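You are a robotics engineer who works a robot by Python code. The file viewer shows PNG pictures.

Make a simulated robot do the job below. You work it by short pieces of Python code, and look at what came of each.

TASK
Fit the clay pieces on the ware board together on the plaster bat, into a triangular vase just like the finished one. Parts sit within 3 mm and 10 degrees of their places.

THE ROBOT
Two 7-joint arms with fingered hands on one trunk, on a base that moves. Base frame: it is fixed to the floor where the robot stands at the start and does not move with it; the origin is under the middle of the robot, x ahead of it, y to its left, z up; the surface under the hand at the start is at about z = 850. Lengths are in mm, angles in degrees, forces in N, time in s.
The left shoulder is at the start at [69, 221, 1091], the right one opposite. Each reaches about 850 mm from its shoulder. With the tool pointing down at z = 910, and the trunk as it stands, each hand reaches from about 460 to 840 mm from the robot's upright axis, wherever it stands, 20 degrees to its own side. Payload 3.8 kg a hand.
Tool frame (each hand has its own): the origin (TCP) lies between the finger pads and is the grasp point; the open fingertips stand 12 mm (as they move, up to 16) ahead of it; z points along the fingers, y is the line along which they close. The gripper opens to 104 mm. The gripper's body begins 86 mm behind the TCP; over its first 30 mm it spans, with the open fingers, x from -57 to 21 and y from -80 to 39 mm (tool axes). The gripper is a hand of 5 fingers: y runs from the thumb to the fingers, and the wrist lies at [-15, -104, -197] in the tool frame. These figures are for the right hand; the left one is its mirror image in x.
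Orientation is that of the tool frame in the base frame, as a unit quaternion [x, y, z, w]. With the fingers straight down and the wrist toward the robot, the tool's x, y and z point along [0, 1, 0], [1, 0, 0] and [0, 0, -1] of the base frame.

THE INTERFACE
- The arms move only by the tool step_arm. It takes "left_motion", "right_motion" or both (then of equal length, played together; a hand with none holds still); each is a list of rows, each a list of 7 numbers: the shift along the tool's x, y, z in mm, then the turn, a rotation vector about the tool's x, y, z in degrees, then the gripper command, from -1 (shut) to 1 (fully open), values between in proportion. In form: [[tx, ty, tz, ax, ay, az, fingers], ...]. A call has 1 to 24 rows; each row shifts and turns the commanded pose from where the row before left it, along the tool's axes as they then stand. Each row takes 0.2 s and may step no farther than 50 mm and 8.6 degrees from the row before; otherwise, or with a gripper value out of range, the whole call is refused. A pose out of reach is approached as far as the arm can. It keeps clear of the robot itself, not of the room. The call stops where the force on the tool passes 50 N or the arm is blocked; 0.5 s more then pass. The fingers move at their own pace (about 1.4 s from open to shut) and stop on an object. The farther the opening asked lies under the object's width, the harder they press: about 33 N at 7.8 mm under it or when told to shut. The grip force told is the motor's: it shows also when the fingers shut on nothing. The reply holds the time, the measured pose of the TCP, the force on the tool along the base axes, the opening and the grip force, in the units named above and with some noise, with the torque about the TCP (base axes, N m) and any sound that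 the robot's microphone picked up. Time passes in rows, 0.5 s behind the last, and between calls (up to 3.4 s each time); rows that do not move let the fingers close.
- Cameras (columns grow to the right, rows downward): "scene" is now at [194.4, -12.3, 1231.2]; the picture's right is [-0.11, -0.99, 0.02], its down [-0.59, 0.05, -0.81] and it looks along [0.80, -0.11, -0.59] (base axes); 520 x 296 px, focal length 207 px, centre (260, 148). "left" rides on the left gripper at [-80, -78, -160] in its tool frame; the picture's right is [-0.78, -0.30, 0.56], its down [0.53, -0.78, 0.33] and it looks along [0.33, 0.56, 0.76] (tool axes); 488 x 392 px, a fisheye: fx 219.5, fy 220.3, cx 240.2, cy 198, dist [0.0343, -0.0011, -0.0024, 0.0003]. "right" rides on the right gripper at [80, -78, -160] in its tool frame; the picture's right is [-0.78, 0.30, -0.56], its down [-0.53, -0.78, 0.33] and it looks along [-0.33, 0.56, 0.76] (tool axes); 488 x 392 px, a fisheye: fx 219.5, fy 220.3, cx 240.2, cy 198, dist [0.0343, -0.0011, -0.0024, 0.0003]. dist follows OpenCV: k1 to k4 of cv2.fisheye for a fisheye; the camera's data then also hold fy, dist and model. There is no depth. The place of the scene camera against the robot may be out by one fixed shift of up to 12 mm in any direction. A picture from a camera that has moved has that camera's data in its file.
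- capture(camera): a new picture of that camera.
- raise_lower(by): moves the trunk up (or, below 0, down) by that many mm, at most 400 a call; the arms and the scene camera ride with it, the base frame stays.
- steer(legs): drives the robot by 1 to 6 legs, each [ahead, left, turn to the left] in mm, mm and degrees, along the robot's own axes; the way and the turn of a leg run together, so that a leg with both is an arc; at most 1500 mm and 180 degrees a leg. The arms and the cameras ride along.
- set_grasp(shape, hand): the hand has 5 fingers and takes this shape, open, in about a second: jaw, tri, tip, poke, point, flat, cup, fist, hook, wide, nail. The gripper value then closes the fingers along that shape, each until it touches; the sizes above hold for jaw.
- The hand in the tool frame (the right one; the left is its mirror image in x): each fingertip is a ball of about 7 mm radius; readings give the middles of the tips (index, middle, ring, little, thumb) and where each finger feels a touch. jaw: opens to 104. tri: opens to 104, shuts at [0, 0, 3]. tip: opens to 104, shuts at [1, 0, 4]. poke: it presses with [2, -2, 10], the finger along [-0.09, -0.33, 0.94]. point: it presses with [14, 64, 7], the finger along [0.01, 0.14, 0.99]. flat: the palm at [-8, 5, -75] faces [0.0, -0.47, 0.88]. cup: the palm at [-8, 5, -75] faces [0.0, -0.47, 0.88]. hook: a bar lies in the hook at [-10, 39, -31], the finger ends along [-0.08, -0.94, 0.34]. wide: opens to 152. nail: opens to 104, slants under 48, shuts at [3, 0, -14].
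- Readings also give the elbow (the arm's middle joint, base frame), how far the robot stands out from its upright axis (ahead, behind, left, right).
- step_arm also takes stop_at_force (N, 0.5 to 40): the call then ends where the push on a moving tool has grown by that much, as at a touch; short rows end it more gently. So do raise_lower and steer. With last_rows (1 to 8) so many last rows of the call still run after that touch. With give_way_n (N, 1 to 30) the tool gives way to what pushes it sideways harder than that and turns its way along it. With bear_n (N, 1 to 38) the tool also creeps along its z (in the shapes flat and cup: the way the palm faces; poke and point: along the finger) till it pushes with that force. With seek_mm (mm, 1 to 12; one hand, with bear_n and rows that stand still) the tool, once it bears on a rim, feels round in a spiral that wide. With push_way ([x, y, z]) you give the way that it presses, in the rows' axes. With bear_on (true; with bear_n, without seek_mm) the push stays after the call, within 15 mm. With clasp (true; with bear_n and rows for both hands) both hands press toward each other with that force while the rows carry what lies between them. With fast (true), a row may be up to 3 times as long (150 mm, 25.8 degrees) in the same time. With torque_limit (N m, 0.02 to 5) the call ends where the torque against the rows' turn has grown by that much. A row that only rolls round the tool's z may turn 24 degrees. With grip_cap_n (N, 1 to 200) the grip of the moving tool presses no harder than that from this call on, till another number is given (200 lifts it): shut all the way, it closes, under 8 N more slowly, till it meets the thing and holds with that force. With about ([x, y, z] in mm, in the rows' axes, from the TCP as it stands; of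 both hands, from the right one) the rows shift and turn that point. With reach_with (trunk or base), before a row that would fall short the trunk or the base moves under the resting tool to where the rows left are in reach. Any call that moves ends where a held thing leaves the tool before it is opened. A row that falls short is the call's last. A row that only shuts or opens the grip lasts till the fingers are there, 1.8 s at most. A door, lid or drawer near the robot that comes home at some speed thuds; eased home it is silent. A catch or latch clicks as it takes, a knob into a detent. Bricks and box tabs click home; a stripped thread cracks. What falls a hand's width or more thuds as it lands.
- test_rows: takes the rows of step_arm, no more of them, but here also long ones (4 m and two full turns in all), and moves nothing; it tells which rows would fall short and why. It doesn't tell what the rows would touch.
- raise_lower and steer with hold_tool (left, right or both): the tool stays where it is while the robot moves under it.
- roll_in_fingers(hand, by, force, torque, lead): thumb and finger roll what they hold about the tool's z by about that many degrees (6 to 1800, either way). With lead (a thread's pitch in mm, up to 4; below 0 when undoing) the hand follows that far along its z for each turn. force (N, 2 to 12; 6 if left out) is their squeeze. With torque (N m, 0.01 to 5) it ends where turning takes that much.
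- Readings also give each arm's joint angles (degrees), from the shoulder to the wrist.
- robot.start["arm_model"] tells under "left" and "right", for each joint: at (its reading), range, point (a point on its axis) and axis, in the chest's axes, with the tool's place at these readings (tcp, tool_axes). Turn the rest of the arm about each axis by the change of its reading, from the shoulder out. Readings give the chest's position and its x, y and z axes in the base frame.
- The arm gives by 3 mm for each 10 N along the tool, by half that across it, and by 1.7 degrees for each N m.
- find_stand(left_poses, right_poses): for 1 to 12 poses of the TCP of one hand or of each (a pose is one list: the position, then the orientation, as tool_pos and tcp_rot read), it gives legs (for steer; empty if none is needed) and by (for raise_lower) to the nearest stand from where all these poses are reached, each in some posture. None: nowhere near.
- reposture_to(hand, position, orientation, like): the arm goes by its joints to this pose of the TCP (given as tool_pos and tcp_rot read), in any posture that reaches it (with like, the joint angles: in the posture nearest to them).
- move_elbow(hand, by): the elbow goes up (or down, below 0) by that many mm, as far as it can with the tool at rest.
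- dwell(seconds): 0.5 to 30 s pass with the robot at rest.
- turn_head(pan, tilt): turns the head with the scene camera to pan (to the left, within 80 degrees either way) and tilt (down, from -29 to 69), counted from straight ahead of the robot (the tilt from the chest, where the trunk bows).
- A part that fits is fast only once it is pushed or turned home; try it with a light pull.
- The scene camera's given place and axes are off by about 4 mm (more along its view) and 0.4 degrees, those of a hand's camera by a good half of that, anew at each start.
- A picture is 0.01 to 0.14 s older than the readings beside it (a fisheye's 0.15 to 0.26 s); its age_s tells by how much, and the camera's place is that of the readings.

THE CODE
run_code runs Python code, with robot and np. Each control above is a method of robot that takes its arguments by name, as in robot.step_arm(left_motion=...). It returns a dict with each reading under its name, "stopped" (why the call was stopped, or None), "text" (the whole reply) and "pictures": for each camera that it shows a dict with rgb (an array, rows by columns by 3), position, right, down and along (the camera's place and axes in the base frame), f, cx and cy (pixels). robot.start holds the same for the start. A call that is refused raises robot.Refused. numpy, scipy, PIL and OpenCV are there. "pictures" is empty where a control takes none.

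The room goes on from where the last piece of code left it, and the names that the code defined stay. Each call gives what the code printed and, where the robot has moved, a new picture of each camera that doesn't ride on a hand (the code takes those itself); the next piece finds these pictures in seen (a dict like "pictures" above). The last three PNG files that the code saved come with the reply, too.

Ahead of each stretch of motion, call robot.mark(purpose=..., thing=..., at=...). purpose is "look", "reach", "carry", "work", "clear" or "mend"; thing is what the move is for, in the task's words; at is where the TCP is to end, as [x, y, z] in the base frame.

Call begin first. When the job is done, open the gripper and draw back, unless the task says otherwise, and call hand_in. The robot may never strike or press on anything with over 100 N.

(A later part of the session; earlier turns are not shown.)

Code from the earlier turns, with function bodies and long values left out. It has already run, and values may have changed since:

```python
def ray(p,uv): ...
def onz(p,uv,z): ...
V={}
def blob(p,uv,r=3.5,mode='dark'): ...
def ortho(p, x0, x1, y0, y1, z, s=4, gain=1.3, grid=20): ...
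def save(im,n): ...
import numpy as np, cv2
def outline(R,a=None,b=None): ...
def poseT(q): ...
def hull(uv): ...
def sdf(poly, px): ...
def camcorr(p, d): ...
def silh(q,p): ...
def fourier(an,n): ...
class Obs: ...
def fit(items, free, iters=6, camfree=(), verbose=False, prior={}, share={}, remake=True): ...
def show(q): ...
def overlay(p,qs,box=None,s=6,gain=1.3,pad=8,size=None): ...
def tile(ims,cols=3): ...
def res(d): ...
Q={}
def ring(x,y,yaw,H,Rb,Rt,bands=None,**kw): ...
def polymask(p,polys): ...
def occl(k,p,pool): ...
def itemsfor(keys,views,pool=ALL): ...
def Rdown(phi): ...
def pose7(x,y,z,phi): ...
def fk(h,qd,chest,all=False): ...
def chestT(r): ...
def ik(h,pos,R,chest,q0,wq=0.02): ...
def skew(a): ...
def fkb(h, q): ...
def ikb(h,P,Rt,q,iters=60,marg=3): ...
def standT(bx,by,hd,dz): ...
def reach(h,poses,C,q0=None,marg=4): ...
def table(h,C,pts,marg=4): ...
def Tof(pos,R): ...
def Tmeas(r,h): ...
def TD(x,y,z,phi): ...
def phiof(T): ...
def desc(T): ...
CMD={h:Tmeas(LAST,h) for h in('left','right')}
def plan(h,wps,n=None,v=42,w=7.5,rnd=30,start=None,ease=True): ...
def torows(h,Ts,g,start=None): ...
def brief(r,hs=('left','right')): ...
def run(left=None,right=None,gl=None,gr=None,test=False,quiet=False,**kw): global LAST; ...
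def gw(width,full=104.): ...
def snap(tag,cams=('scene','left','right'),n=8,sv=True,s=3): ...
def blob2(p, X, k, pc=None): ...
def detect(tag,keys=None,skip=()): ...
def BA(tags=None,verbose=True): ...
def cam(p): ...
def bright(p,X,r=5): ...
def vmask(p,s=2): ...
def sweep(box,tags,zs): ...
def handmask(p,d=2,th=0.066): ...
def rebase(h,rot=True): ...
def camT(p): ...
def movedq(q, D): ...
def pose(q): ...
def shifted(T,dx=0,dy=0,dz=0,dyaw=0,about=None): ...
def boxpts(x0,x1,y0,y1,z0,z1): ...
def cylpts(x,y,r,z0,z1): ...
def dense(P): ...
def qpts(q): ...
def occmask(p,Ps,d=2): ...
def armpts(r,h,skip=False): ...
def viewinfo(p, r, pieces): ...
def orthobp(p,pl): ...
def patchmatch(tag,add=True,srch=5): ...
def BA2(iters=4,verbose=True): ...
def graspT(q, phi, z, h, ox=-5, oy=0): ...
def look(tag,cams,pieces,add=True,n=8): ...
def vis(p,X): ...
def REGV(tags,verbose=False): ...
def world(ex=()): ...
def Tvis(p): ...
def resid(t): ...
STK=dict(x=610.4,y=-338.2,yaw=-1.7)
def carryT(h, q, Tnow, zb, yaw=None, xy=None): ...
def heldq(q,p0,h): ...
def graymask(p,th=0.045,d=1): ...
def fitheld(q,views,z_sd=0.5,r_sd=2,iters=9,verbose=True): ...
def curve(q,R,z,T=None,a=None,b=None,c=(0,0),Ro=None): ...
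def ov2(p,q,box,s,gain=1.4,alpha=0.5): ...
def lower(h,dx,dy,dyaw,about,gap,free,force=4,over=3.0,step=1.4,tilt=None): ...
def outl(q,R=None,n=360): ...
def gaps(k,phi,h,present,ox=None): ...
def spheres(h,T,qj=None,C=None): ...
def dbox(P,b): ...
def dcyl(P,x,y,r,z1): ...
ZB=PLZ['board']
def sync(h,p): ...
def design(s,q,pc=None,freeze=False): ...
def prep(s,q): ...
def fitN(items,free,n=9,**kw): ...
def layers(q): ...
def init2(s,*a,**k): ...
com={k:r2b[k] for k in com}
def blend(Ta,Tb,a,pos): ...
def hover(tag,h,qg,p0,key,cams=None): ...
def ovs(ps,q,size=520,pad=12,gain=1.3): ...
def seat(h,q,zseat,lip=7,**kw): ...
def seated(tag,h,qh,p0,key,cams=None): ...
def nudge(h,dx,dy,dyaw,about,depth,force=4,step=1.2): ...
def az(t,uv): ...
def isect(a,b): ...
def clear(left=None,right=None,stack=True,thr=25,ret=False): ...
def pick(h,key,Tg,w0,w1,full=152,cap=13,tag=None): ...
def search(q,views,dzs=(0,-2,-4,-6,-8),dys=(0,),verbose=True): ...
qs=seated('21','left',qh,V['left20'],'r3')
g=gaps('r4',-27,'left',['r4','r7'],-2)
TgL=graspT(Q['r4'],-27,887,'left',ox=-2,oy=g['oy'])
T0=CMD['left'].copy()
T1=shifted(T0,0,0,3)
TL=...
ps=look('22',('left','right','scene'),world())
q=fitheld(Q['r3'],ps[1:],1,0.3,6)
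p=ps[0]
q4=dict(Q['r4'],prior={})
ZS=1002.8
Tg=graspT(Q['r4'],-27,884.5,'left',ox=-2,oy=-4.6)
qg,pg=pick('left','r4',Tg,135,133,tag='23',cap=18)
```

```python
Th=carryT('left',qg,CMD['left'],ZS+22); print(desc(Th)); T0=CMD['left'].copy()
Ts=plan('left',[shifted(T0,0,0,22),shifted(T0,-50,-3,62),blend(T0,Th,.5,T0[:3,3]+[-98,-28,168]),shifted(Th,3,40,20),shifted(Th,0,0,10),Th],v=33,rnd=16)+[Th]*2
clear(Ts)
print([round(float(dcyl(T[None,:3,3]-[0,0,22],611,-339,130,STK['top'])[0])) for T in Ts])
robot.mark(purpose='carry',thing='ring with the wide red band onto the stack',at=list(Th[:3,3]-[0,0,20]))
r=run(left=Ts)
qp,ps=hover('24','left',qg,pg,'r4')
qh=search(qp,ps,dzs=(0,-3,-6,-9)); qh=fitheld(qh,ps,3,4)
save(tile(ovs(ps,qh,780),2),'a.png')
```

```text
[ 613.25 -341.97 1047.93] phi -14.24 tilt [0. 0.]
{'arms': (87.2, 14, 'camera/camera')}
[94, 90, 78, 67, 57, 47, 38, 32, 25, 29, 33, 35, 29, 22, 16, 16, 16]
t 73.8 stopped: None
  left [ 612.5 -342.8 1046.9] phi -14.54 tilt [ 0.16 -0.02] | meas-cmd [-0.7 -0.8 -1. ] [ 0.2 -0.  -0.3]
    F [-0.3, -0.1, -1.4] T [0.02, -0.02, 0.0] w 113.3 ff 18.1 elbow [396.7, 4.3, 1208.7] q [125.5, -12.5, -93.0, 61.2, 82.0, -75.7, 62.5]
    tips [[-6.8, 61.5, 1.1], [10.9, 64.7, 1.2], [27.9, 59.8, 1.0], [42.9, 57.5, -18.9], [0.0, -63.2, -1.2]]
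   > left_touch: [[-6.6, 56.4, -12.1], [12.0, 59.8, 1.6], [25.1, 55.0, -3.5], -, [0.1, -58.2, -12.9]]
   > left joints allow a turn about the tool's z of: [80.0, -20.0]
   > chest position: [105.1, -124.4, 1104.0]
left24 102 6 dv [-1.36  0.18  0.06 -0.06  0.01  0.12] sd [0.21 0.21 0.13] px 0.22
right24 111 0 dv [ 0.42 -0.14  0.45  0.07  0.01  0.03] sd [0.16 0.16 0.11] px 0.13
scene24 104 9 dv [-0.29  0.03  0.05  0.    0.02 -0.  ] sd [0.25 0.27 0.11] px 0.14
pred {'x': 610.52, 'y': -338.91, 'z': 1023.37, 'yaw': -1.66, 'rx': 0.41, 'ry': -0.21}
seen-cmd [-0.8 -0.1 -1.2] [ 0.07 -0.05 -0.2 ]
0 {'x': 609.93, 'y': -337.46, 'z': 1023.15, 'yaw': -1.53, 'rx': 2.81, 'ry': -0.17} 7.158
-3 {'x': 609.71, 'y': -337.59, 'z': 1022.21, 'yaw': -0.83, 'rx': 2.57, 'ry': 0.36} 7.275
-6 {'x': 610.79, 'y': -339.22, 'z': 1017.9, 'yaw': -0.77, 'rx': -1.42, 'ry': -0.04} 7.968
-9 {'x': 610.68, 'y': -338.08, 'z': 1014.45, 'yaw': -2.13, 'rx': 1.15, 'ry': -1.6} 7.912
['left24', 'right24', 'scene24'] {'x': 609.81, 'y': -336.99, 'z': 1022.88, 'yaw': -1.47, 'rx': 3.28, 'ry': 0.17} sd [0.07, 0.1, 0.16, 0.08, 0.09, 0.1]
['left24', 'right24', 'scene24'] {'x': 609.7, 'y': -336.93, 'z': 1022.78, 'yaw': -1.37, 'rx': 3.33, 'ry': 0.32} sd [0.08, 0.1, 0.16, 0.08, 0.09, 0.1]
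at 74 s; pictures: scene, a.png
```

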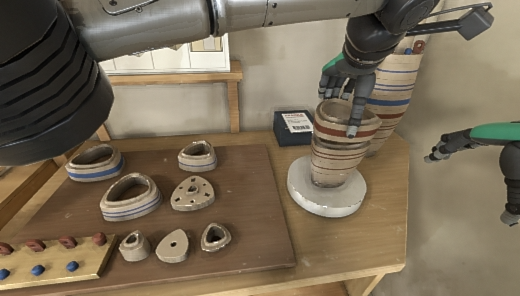

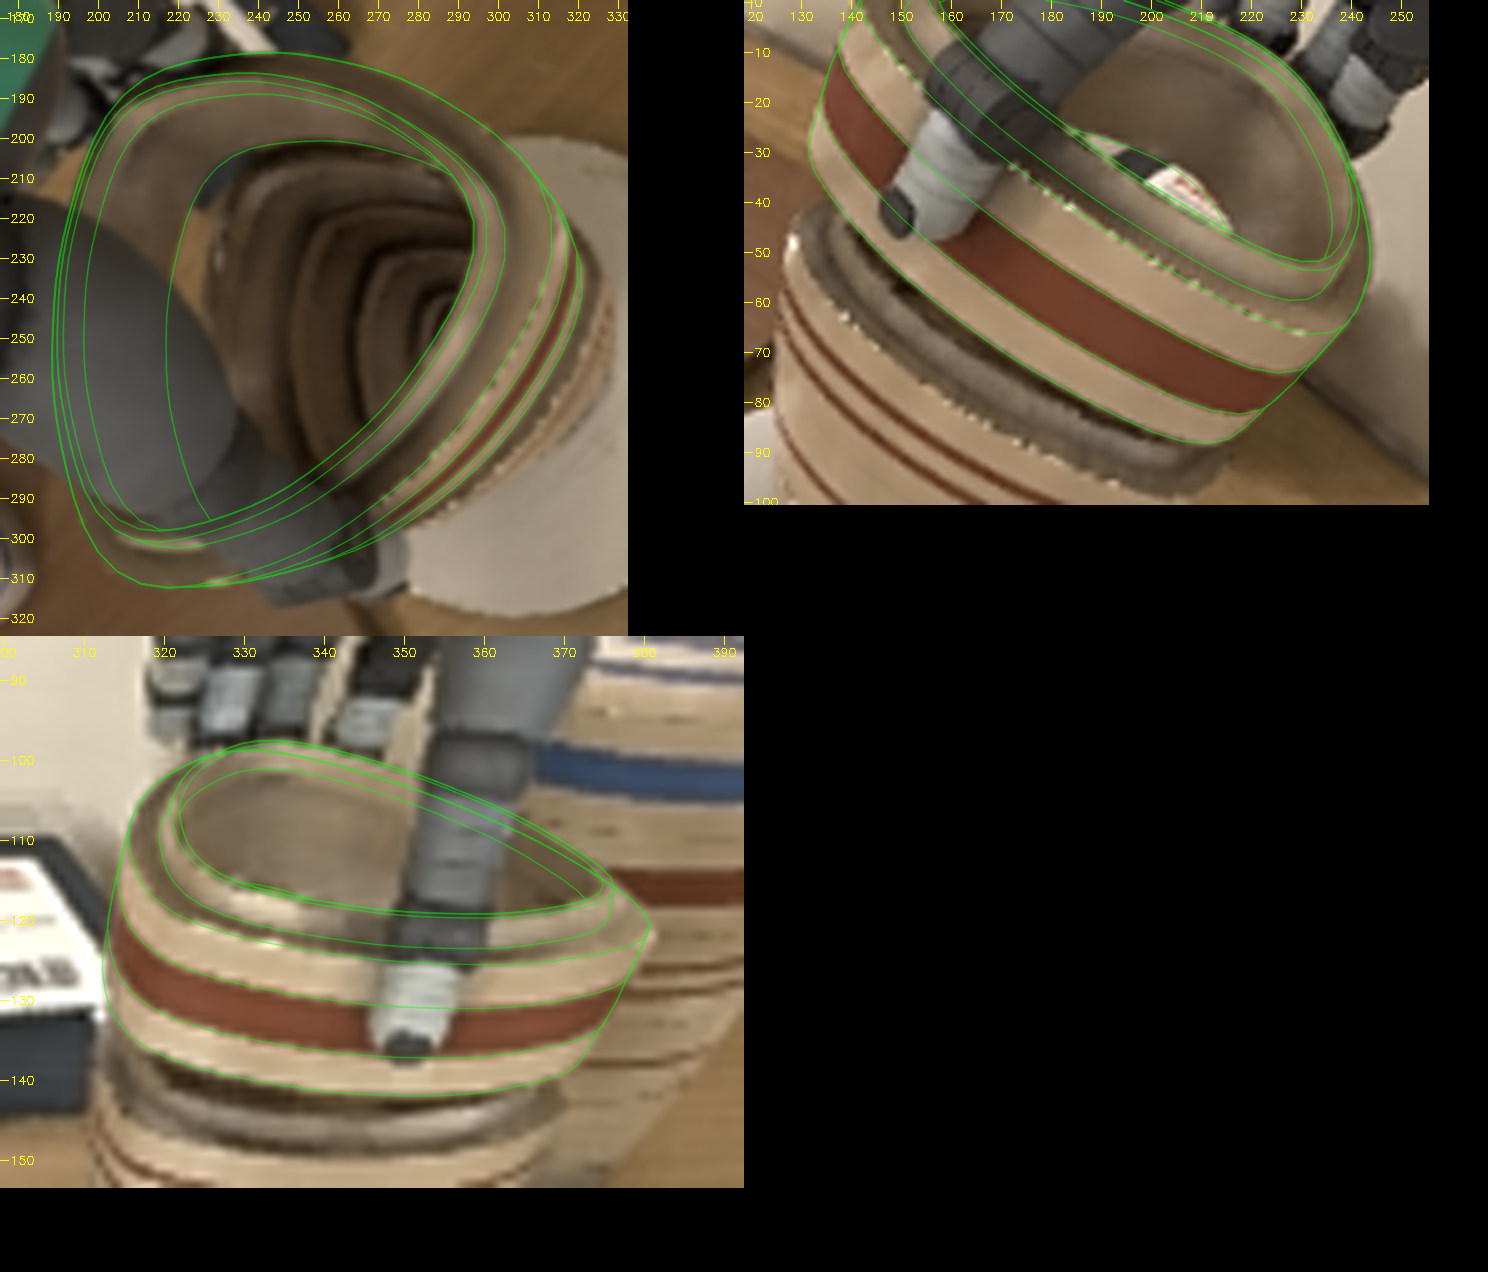

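```python
r=seat('left',qh,ZS,force=6,over=4.5,step=1.3)
qs=seated('25','left',qh,V['left24'],'r4')
```

```text
t 77.0 stopped: stopped in row 13 (left hand): the force on the tool changed by as much as was asked; the commanded pose now lies on the row's line, as far along as the tool got
  left [ 615.6 -342.6 1027.1] phi -14.28 tilt [-3.37 -0.15] | meas-cmd [1.8 0.1 3.9] [-0.   0.2 -0. ]
    F [-0.5, -0.3, 0.0] T [0.11, 0.08, -0.01] w 114.3 ff 17.8 elbow [408.1, 19.9, 1192.1] q [120.8, -9.4, -90.9, 66.1, 76.5, -74.0, 66.2]
    tips [[-6.7, 59.7, 0.4], [10.9, 64.7, 1.2], [27.7, 58.6, 0.8], [42.9, 57.5, -18.9], [-1.3, -63.0, -1.2]]
   > left_touch: [[-5.5, 56.5, -13.0], [11.1, 58.8, 1.6], [25.4, 55.0, -3.4], -, [-1.4, -57.9, -12.7]]
   > left joints allow a turn about the tool's z of: [90.0, -30.0]
   > chest position: [104.8, -124.3, 1104.5]
   > stopped in row 13 (left hand): the force on the tool changed by as much as was asked; the commanded pose now lies on the row's line, as far along as the tool got
stop in row 13 commanded down 24.2
went down (reading) 19.8 of 19.978910738568402
left25 95 6 dv [ 0.07 -0.77  1.74 -0.   -0.06  0.03] sd [0.21 0.19 0.11] px 0.21
right25 114 0 dv [ 0.46 -0.05  0.74  0.06  0.01  0.03] sd [0.16 0.17 0.11] px 0.18
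scene25 94 9 dv [-0.03  0.17  0.16  0.    0.01  0.01] sd [0.25 0.28 0.11] px 0.11
pred {'x': 612.48, 'y': -338.36, 'z': 1003.6, 'yaw': -1.34, 'rx': -0.06, 'ry': 0.3}
seen-cmd [1.4 0.6 1.1] [ 0.01  0.24 -0.13]
['left25', 'right25', 'scene25'] {'x': 612.46, 'y': -338.61, 'z': 1004.76, 'yaw': -1.5, 'rx': -0.17, 'ry': -0.54} sd [0.09, 0.11, 0.19, 0.12, 0.11, 0.14]
at 77 s; pictures: scene, a.png
```

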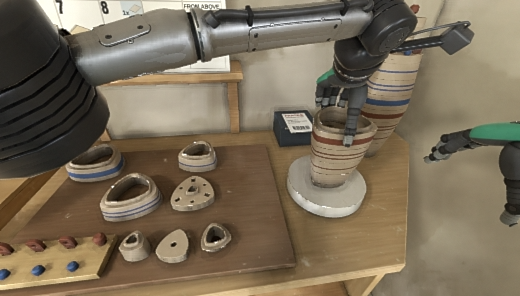

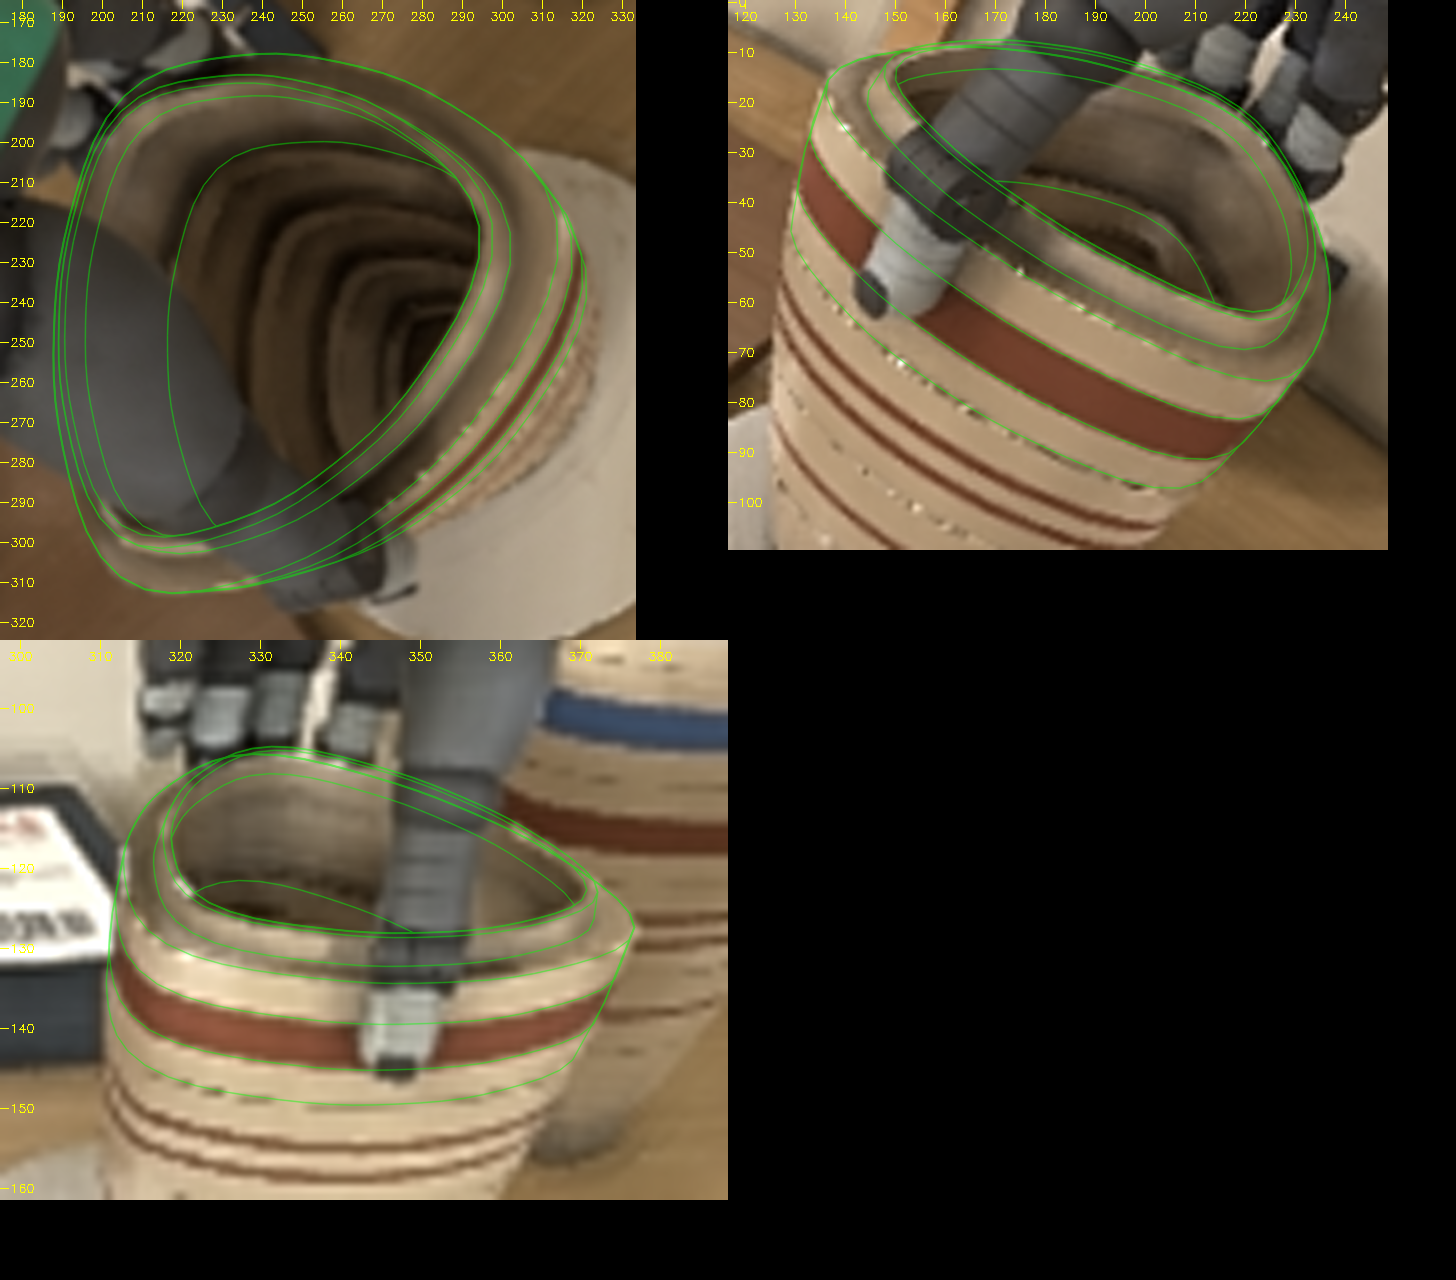

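```python
robot.mark(purpose='clear',thing='ring with the wide red band',at=list(CMD['left'][:3,3]+[0,0,100]))
T0=CMD['left'].copy()
r=run(left=[T0,T0,shifted(T0,0,0,2)],gl=[gw(128,152),gw(136,152),gw(138,152)],quiet=True); print(r['left_gripper_width'],r['left_force'],r.get('left_touch'))
r=robot.raise_lower(by=100); LAST=r
for h in CMD: CMD[h][2,3]+=100
brief(r); print(r['chest axes'],r['trunk travel left (down, up)'])
Q['r4']=dict(qs,z=1003.5,rx=0,ry=0,prior={})
ps=look('26',('left','right','scene'),world())
for p in ps[:2]: sync(p['name'],p)
q=fitheld(Q['r4'],ps,2,1,9)
save(tile(ovs(ps,q,700),2),'a.png')
```

```text
137.6 [-0.1, -0.6, 0.7] None
t 80.8 stopped: None
  left [ 615.1 -342.4 1126.9] phi -14.61 tilt [-3.51  0.04] | meas-cmd [ 0.3 -0.1 -2.6] [-0.2  0.3 -0.4]
    F [0.3, -0.1, -0.4] T [-0.01, 0.0, 0.01] w 137.8 ff 0.0 elbow [383.4, -12.6, 1201.3] q [91.2, -16.8, -61.1, 57.5, 41.4, -86.9, 50.9]
    tips [[-6.1, 75.4, -9.9], [11.5, 75.7, -7.7], [28.4, 75.7, -11.0], [44.3, 71.6, -30.5], [0.2, -77.6, -8.0]]
  right [ 460.8 -486.9 1097.9] phi -0.00 tilt [-0.16  0.32] | meas-cmd [ 0.8 -1.9 -2.1] [-0.2  0.3  0. ]
    F [0.4, 0.3, 0.8] T [0.0, -0.04, 0.05] w 114.7 ff 0.0 elbow [59.6, -630.8, 1244.9] q [73.9, 107.0, -54.0, 132.8, -93.2, 65.5, -148.4]
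    tips [[6.7, 64.1, 0.1], [-10.5, 66.2, 0.4], [-28.1, 66.6, -3.2], [-42.8, 64.5, -24.3], [-0.1, -66.6, -1.6]]
   > chest position: [71.6, -124.8, 1207.7]
[[0.9965, -0.0001, -0.0831], [0.0001, 1.0, 0.0003], [0.0831, -0.0003, 0.9965]] [-280.0, 177.0]
left26 107 6 dv [-0.39 -0.06 -0.95  0.21 -0.13 -0.13] sd [0.29 0.34 0.23] px 0.2
right26 125 3 dv [ 0.17  1.24 -1.55  0.06  0.01  0.06] sd [0.22 0.27 0.15] px 0.16
scene26 61 5 dv [ 0.16  0.51  0.03 -0.01  0.01  0.03] sd [0.63 0.57 0.32] px 0.15
seen-cmd [-0.3 -0.7 -1.4] [-0.19  0.06 -0.16]
seen-cmd [-1.2 -2.3 -1.5] [-0.04  0.18  0.04]
['left26', 'right26', 'scene26'] {'x': 613.01, 'y': -338.64, 'z': 1003.9, 'yaw': -1.42, 'rx': 0.17, 'ry': -0.3} sd [0.14, 0.13, 0.19, 0.16, 0.15, 0.12]
at 81 s; pictures: scene, a.png
```

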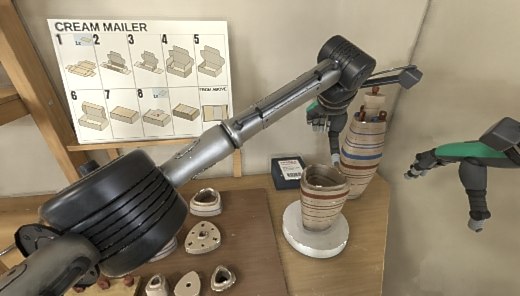

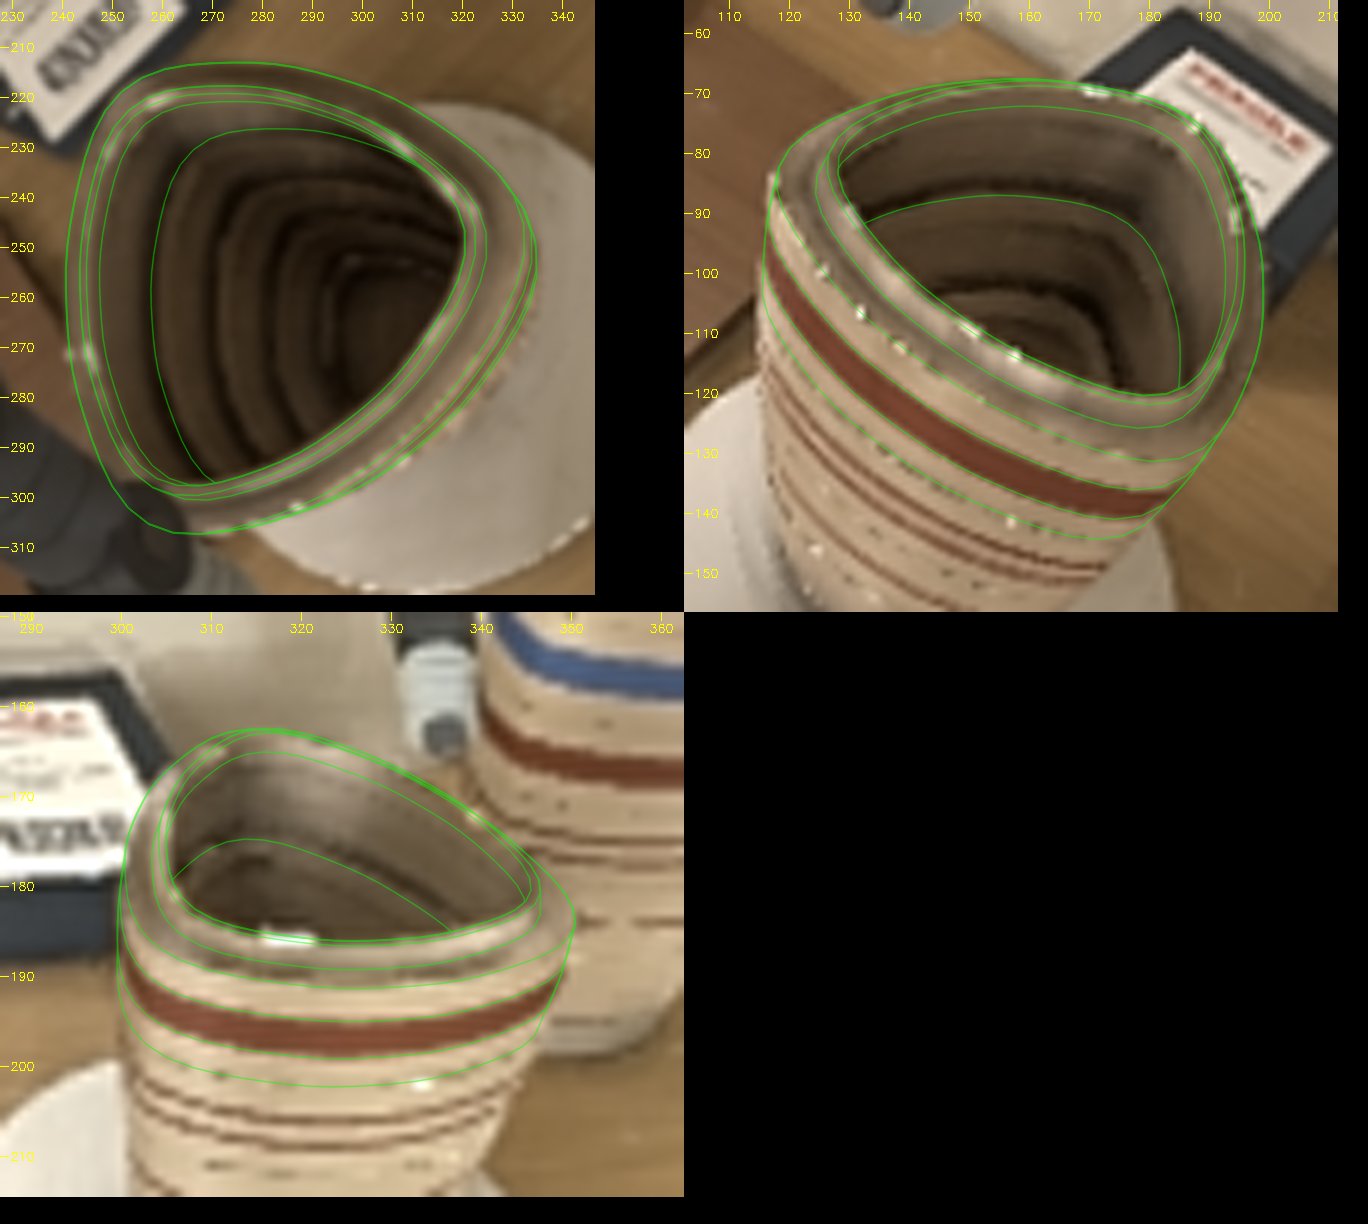

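```python
Q['r4']=dict(q,rx=0,ry=0,prior={}); STK.update(x=612.2,y=-338.7,yaw=-1.5,top=1046.5); ZS=1039.6
com['zb']=17.7
r5b=dict(Q['r5'],zb=17.7,bw=1.1,z=ZB,x=730.5,prior={'Rb':(58.4,.3),'bul':(.5,.3)}); 
fit([(r5b,[(V['left18'],),(V['left19'],),(V['left13'],),(V['scene22'],),(V['left0'],[dict(Q['r3'],x=601,y=232.7,z=ZB,yaw=6.7)])])],[['x','y','yaw','Rt','Rb','bul']],iters=9); print(show(r5b)); Q['r5']=r5b
g=gaps('r5',-13,'left',['r5','r6','r7'],-2); print(g)
TgL=graspT(Q['r5'],-13,884.5,'left',ox=-2,oy=g['oy']); T0=CMD['left'].copy()
TL=plan('left',[TD(622,-240,1112,-14),shifted(TgL,-62,-45,85),shifted(TgL,-8,-3,42),shifted(TgL,0,0,31)],v=44,w=8,rnd=25)+[shifted(TgL,0,0,31)]
clear(TL+[TgL]); print(len(TL)); run(left=TL+[TgL],test=True)
Tp=carryT('left',Q['r5'],TgL,ZS+20); run(left=[Tp,shifted(Tp,0,0,-22)],test=True)
```

```text
{'x': 728.3, 'y': 233.9, 'z': 862.0, 'yaw': 0.3, 'H': 35.2, 'Rb': 58.3, 'Rt': 54.1, 'hl': 7.0, 'Rl': 49.0, 'Ri': 42.6, 'Rib': 51.3, 'tp': 1.2, 'zb': 17.7, 'Rm': 48.1, 'zm': 7.0, 'bw': 1.1, 'bs': 1.0, 'dl': 7.8, 'di': 11.1, 'db': 7.1, 'dm': 8.9, 'bul': 0.8}
{'ox': -2, 'oy': np.float64(-4.6), 'w': np.float64(114.3), 'thumb': 99, 'fing': [99, 99, 99]}
{'arms': (85.3, 0, 'camera/camera')}
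20
21 rows: every row is in reach
left fingertips at the last pose, as now bent (base frame): [[804.0, 208.0, 893.0], [809.0, 225.0, 891.0], [813.0, 241.0, 895.0], [812.0, 258.0, 915.0], [657.0, 248.0, 892.0]]
2 rows: every row is in reach
left fingertips at the last pose, as now bent (base frame): [[687.0, -367.0, 1069.0], [692.0, -350.0, 1067.0], [697.0, -334.0, 1071.0], [696.0, -317.0, 1091.0], [542.0, -322.0, 1068.0]]
at 81 s; pictures: scene
```

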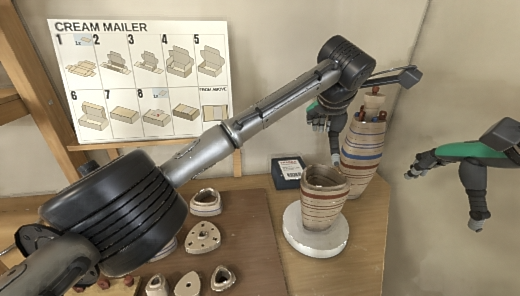

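```python
print('leg foot',onz(cam(V['scene1']),np.array([[100,138.5],[110,138.]]),850).round(0), onz(cam(V['scene0']),np.array([[147,124.5],[156,124.]]),850).round(0))
c1=cam(V['scene1']); d=ray(c1,np.array([83,84.])); y=onz(c1,np.array([110,138.]),850)[1]; print('leg top',(c1['position']+d*(y-c1['position'][1])/d[1]).round(0))
robot.mark(purpose='reach',thing='ring with the wide blue band',at=list(TgL[:3,3]))
r=run(left=TL,gl=np.linspace(gw(138,152),gw(133,152),len(TL)))
ps=look('27',('left','scene'),world()); p=ps[0]; sync('left',p)
r5b=dict(Q['r5'],prior={'Rb':(58.4,.3),'bul':(.5,.3)}); 
fit([(r5b,[(p,),(V['left18'],),(V['left13'],),(V['scene22'],)])],[['x','y','yaw','Rt','Rb','bul']],iters=9); print(show(r5b))
q5_=dict(r5b); fit([(q5_,[(p,)])],[['x','y','yaw']],iters=6); print(pose(q5_))
save(tile(ovs([p],q5_,900,40)+ovs([V['left18']],r5b,700,10),2),'a.png')
```

```text
leg foot [[878. 307. 850.]
 [878. 277. 850.]] [[880. 314. 850.]
 [881. 283. 850.]]
leg top [ 877.  277. 1027.]
t 85.3 stopped: None
  left [730.2 234.2 913.8] phi -12.82 tilt [0.18 0.14] | meas-cmd [-2.1  3.3 -1.7] [0.2 0.1 0.2]
    F [-0.2, 0.3, -0.7] T [0.02, 0.0, 0.04] w 132.7 ff 0.0 elbow [303.2, 304.9, 1135.9] q [72.1, 50.8, -68.4, 64.0, 77.2, -50.1, -2.6]
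    tips [[-5.4, 73.2, -5.4], [11.1, 73.9, -5.0], [27.1, 74.0, -9.4], [43.8, 70.4, -28.5], [0.3, -74.4, -6.8]]
   > left joints allow a turn about the tool's z of: [40.0, -100.0]
   > chest position: [72.2, -124.4, 1207.6]
left27 26 0 dv [ 0.   -0.83  1.49 -0.03  0.03 -0.02] sd [0.35 0.25 0.3 ] px 0.63
scene27 70 7 dv [-0.05  0.63  0.41 -0.02  0.02  0.01] sd [0.62 0.56 0.31] px 0.17
seen-cmd [-2.2  2.1 -2.6] [0.   0.03 0.21]
{'x': 728.2, 'y': 234.0, 'z': 862.0, 'yaw': 0.3, 'H': 35.2, 'Rb': 58.5, 'Rt': 54.1, 'hl': 7.0, 'Rl': 49.0, 'Ri': 42.6, 'Rib': 51.3, 'tp': 1.2, 'zb': 17.7, 'Rm': 48.1, 'zm': 7.0, 'bw': 1.1, 'bs': 1.0, 'dl': 7.8, 'di': 11.1, 'db': 7.1, 'dm': 8.9, 'bul': 0.7}
{'x': 728.06, 'y': 234.17, 'z': 862.05, 'yaw': 0.31, 'rx': 0.0, 'ry': 0.0}
at 85 s; pictures: scene, a.png
```

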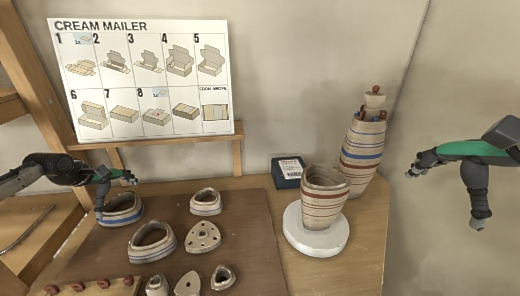

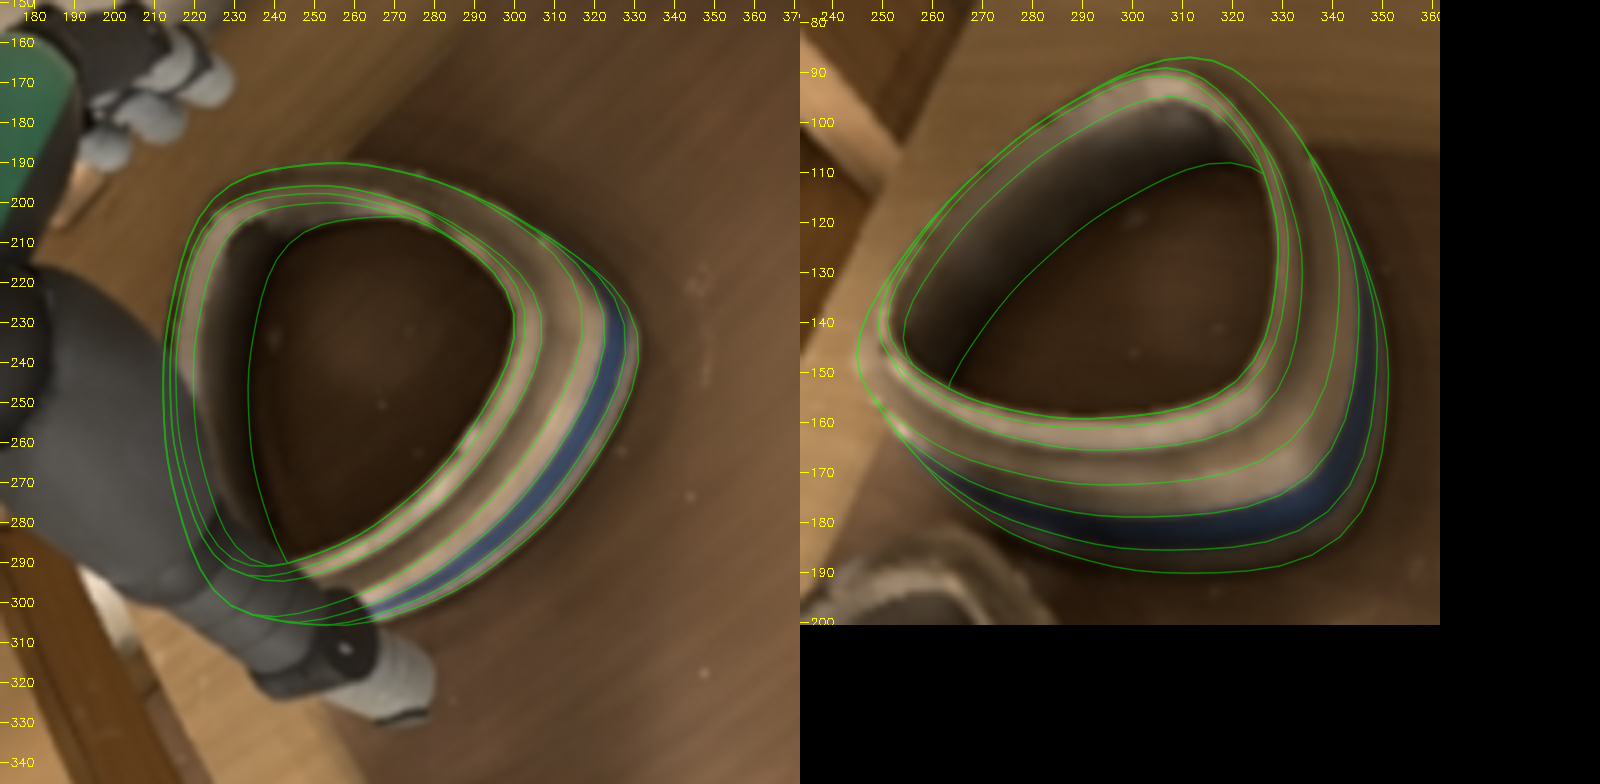

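```python
Q['r5']=dict(r5b,prior={})
Tg=graspT(Q['r5'],-12,880,'left',ox=-2,oy=-4.6)
qg,pg=pick('left','r5',Tg,133,131,tag='28',cap=20)
```

```text
t 88.3 stopped: None
  left [733.7 230.8 881.7] phi -12.18 tilt [0.02 0.16] | meas-cmd [ 1.4 -0.3  1.7] [ 0.   0.2 -0.2]
    F [-1.1, -0.7, 3.4] T [0.04, 0.07, -0.03] w 109.7 ff 19.7 elbow [310.9, 296.7, 1123.7] q [69.5, 48.4, -68.6, 60.8, 76.2, -46.9, -2.7]
    tips [[-6.0, 58.3, 1.6], [11.5, 61.9, 3.6], [27.9, 56.6, -0.1], [42.3, 53.6, -17.6], [-1.1, -62.4, 0.1]]
   > left_touch: [[-4.9, 50.8, -16.2], [12.1, 56.5, 3.0], [24.7, 53.0, 1.2], -, [0.1, -56.2, -11.1]]
   > left joints allow a turn about the tool's z of: [30.0, -100.0]
   > chest position: [70.8, -124.9, 1207.2]
left28 36 0 dv [-0.45 -0.45  0.47 -0.02  0.08  0.  ] sd [0.16 0.17 0.1 ] px 0.51
{'x': 728.0, 'y': 234.11, 'z': 862.05, 'yaw': 1.23, 'rx': 0.0, 'ry': 0.0}
seen-cmd [-0.  -1.1  2.2] [ 0.02  0.08 -0.08]
at 88 s; pictures: scene, a.png
```

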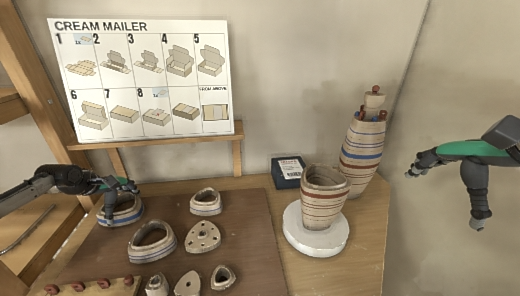

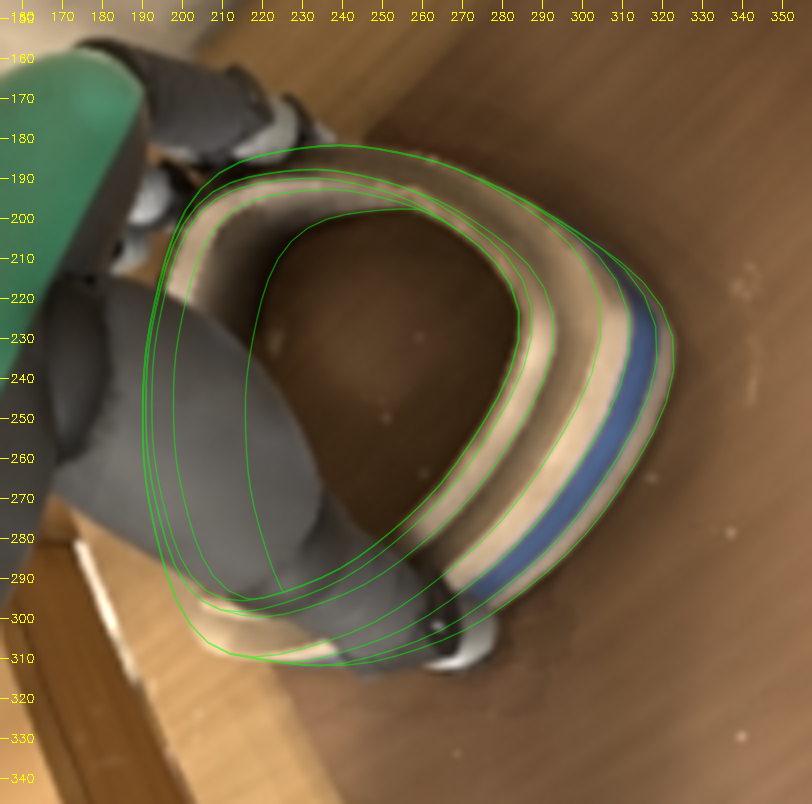

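```python
Th=carryT('left',qg,CMD['left'],ZS+21); print(desc(Th)); T0=CMD['left'].copy()
Ts=plan('left',[shifted(T0,0,0,25),shifted(T0,-40,-12,62),shifted(T0,-85,-90,105),blend(T0,Th,1,Th[:3,3]+[12,150,14]),shifted(Th,2,35,18),shifted(Th,0,0,10),Th],v=42,rnd=18,n=22)+[Th]*2
clear(Ts)
print([round(float(dcyl(T[None,:3,3]-[0,0,20],611,-339,130,STK['top'])[0])) for T in Ts])
robot.mark(purpose='carry',thing='ring with the wide blue band onto the stack',at=list(Th[:3,3]-[0,0,20]))
r=run(left=Ts)
qp,ps=hover('29','left',qg,pg,'r5')
qh=search(qp,ps,dzs=(0,-3,-6)); qh=fitheld(qh,ps,3,4)
save(tile(ovs(ps,qh,780),2),'a.png')
```

```text
[ 616.27 -342.72 1080.11] phi -14.73 tilt [0. 0.]
{'arms': (55.8, 21, 'camera/knuckle')}
[452, 448, 437, 414, 385, 356, 324, 290, 257, 224, 190, 157, 124, 90, 59, 34, 29, 30, 31, 28, 20, 14, 14, 14]
t 93.3 stopped: None
  left [ 620.6 -343.6 1079.8] phi -14.86 tilt [-0.23  0.11] | meas-cmd [ 4.3 -0.9 -0.3] [-0.2  0.1 -0.1]
    F [0.2, -0.2, -1.5] T [0.01, 0.01, 0.03] w 99.6 ff 20.6 elbow [383.6, -5.2, 1240.6] q [101.5, -14.6, -84.9, 54.9, 62.8, -75.3, 57.6]
    tips [[-5.6, 60.5, 1.9], [11.4, 64.1, 3.3], [26.3, 57.5, 0.7], [42.3, 53.6, -17.6], [-1.5, -60.3, 1.4]]
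   > left_touch: [[-5.3, 51.4, -14.9], [10.6, 59.1, 2.7], [26.0, 55.4, 1.1], -, [-1.5, -52.7, -12.8]]
   > left joints allow a turn about the tool's z of: [70.0, -20.0]
   > chest position: [70.9, -124.9, 1207.0]
left29 116 6 dv [-0.16  0.04 -0.04 -0.03 -0.01 -0.01] sd [0.23 0.26 0.17] px 0.19
right29 130 3 dv [-0.06  0.44  0.56  0.13 -0.04 -0.02] sd [0.22 0.26 0.15] px 0.16
scene29 68 7 dv [ 0.01  0.68  0.25 -0.01  0.    0.02] sd [0.63 0.56 0.31] px 0.15
pred {'x': 616.02, 'y': -339.04, 'z': 1061.43, 'yaw': -1.42, 'rx': -0.3, 'ry': -0.09}
seen-cmd [ 3.8 -0.6  1.5] [-0.28 -0.01 -0.01]
0 {'x': 618.33, 'y': -340.66, 'z': 1059.65, 'yaw': -0.85, 'rx': -2.13, 'ry': -0.26} 7.467
-3 {'x': 618.07, 'y': -339.8, 'z': 1058.44, 'yaw': 0.64, 'rx': -1.48, 'ry': -0.68} 7.741
-6 {'x': 614.96, 'y': -340.01, 'z': 1058.11, 'yaw': -2.52, 'rx': -0.28, 'ry': -0.59} 8.274
['left29', 'right29', 'scene29'] {'x': 618.56, 'y': -341.14, 'z': 1059.47, 'yaw': -1.01, 'rx': -2.58, 'ry': -0.34} sd [0.11, 0.12, 0.21, 0.12, 0.16, 0.12]
['left29', 'right29', 'scene29'] {'x': 618.45, 'y': -341.14, 'z': 1059.43, 'yaw': -1.12, 'rx': -2.61, 'ry': -0.17} sd [0.11, 0.12, 0.2, 0.13, 0.17, 0.15]
at 93 s; pictures: scene, a.png
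```

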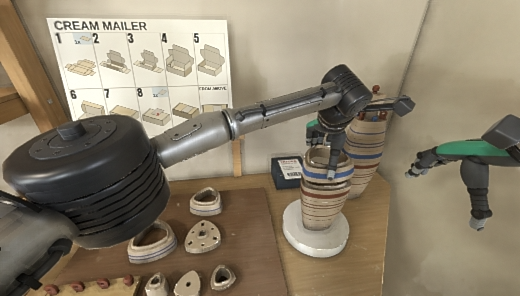

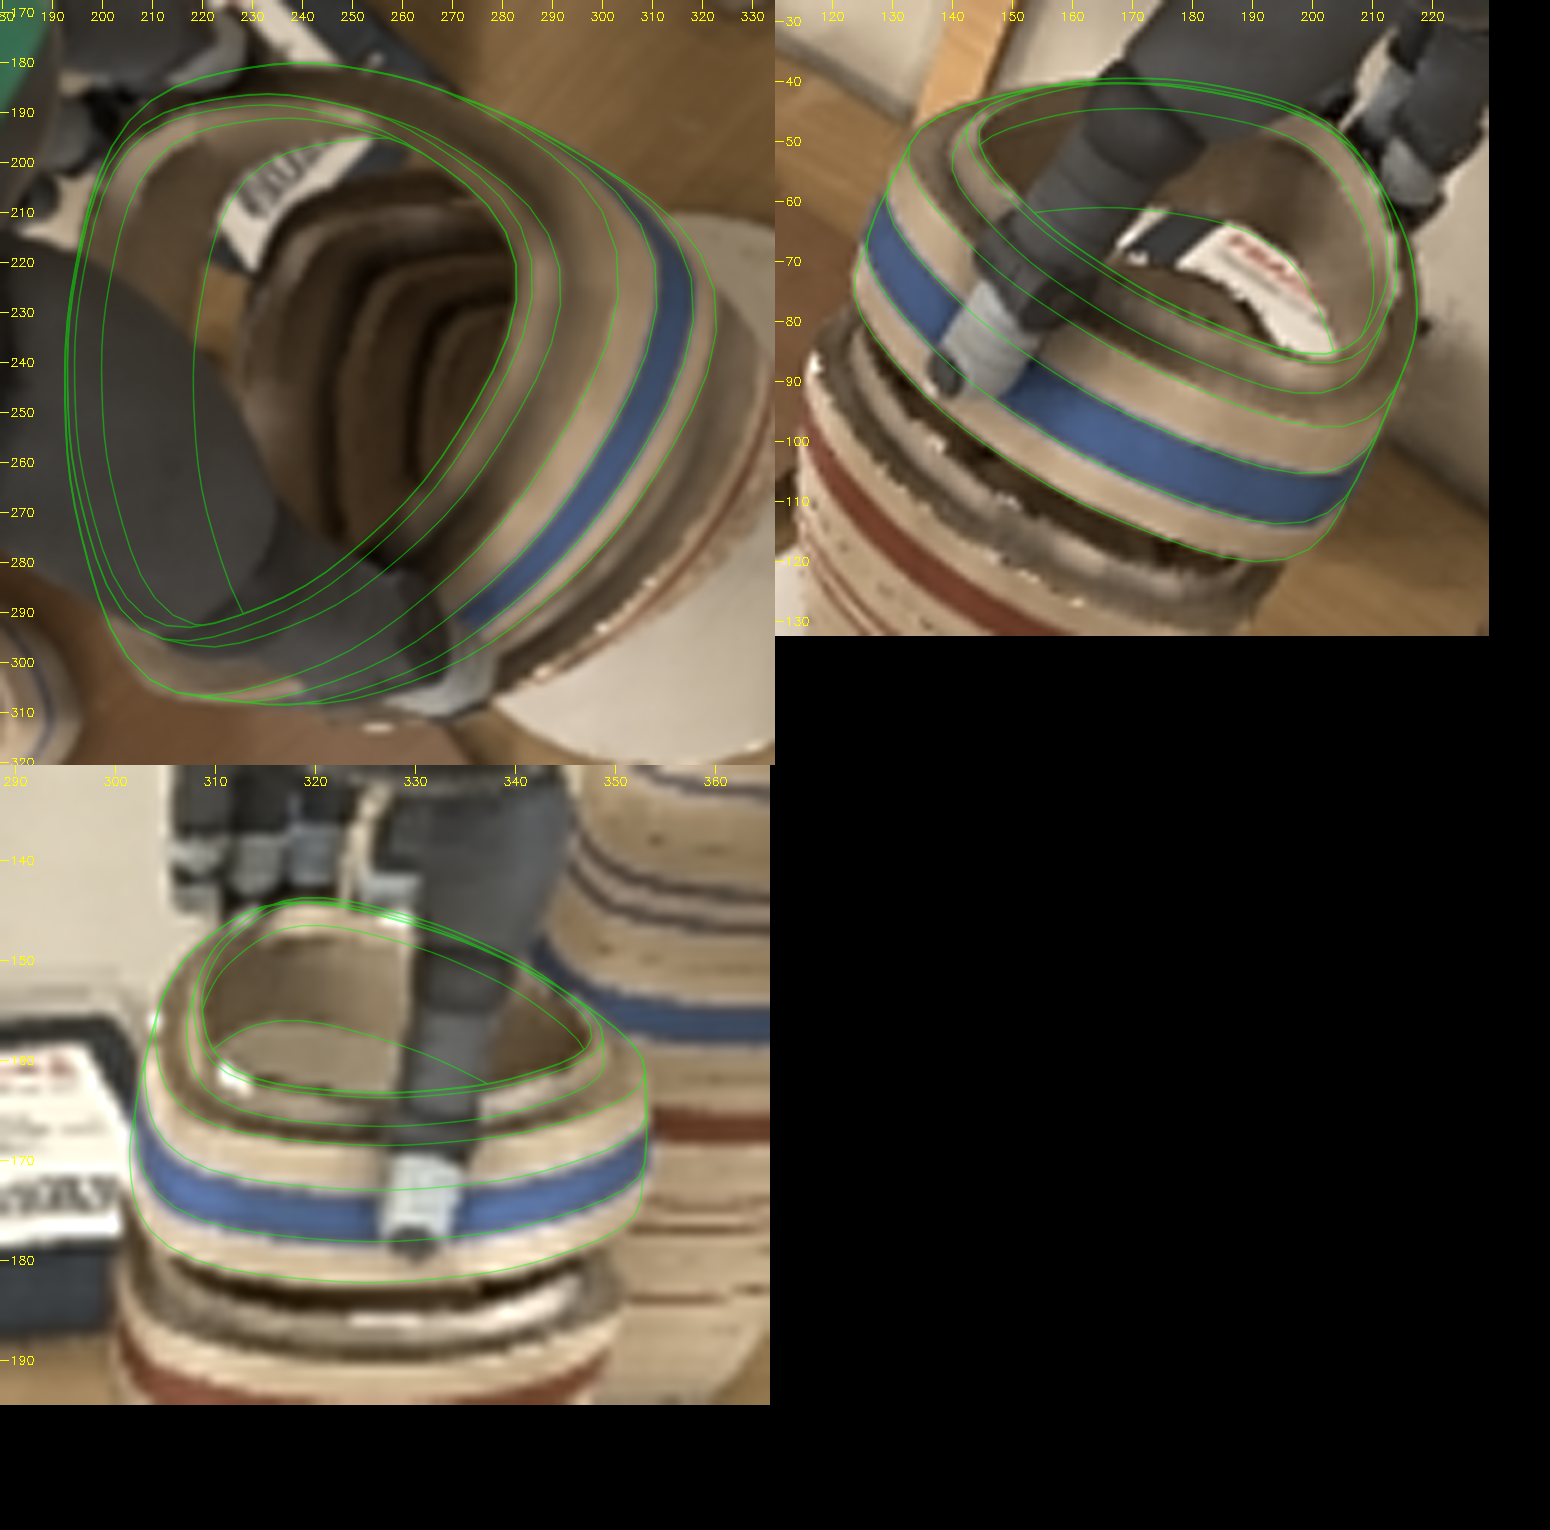

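```python
STK.update(x=612.0)
r=seat('left',qh,ZS,force=6,over=4.5,step=1.3)
qs=seated('30','left',qh,V['left29'],'r5')
```

```text
t 96.3 stopped: stopped in row 12 (left hand): the force on the tool changed by as much as was asked; the commanded pose now lies on the row's line, as far along as the tool got
  left [ 610.7 -341.2 1062.9] phi -14.94 tilt [2.31 0.19] | meas-cmd [-1.8  0.5  5.9] [-0.3  0.   0.1]
    F [1.3, -1.4, -0.8] T [0.0, -0.02, -0.01] w 99.6 ff 19.9 elbow [384.3, -5.8, 1232.7] q [100.3, -14.9, -86.4, 56.5, 61.6, -76.7, 58.3]
    tips [[-5.6, 60.5, 1.9], [11.4, 64.1, 3.3], [26.8, 58.6, 0.9], [42.3, 53.6, -17.6], [-0.7, -59.9, 0.9]]
   > left_touch: [[-4.6, 52.6, -15.1], [11.3, 60.1, 2.9], [24.5, 55.4, 1.5], -, [-1.0, -53.8, -13.6]]
   > left joints allow a turn about the tool's z of: [70.0, -20.0]
   > chest position: [71.0, -124.8, 1207.0]
   > stopped in row 12 (left hand): the force on the tool changed by as much as was asked; the commanded pose now lies on the row's line, as far along as the tool got
stop in row 12 commanded down 22.7
went down (reading) 16.9 of 19.826281389554424
left30 119 6 dv [-0.89  0.48  0.94 -0.05 -0.    0.08] sd [0.22 0.21 0.13] px 0.18
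right30 134 3 dv [ 0.    0.98  0.93  0.13 -0.06  0.  ] sd [0.22 0.27 0.15] px 0.16
scene30 71 7 dv [ 0.11  0.41  0.45 -0.04  0.01  0.02] sd [0.62 0.56 0.3 ] px 0.18
pred {'x': 609.58, 'y': -338.34, 'z': 1040.33, 'yaw': -1.37, 'rx': 0.13, 'ry': 0.04}
seen-cmd [-1.3  0.1 -0.6] [-0.14  0.01  0.13]
['left30', 'right30', 'scene30'] {'x': 609.34, 'y': -338.27, 'z': 1039.98, 'yaw': -1.07, 'rx': -0.06, 'ry': 0.68} sd [0.12, 0.14, 0.22, 0.16, 0.18, 0.16]
at 96 s; pictures: scene, a.png
```

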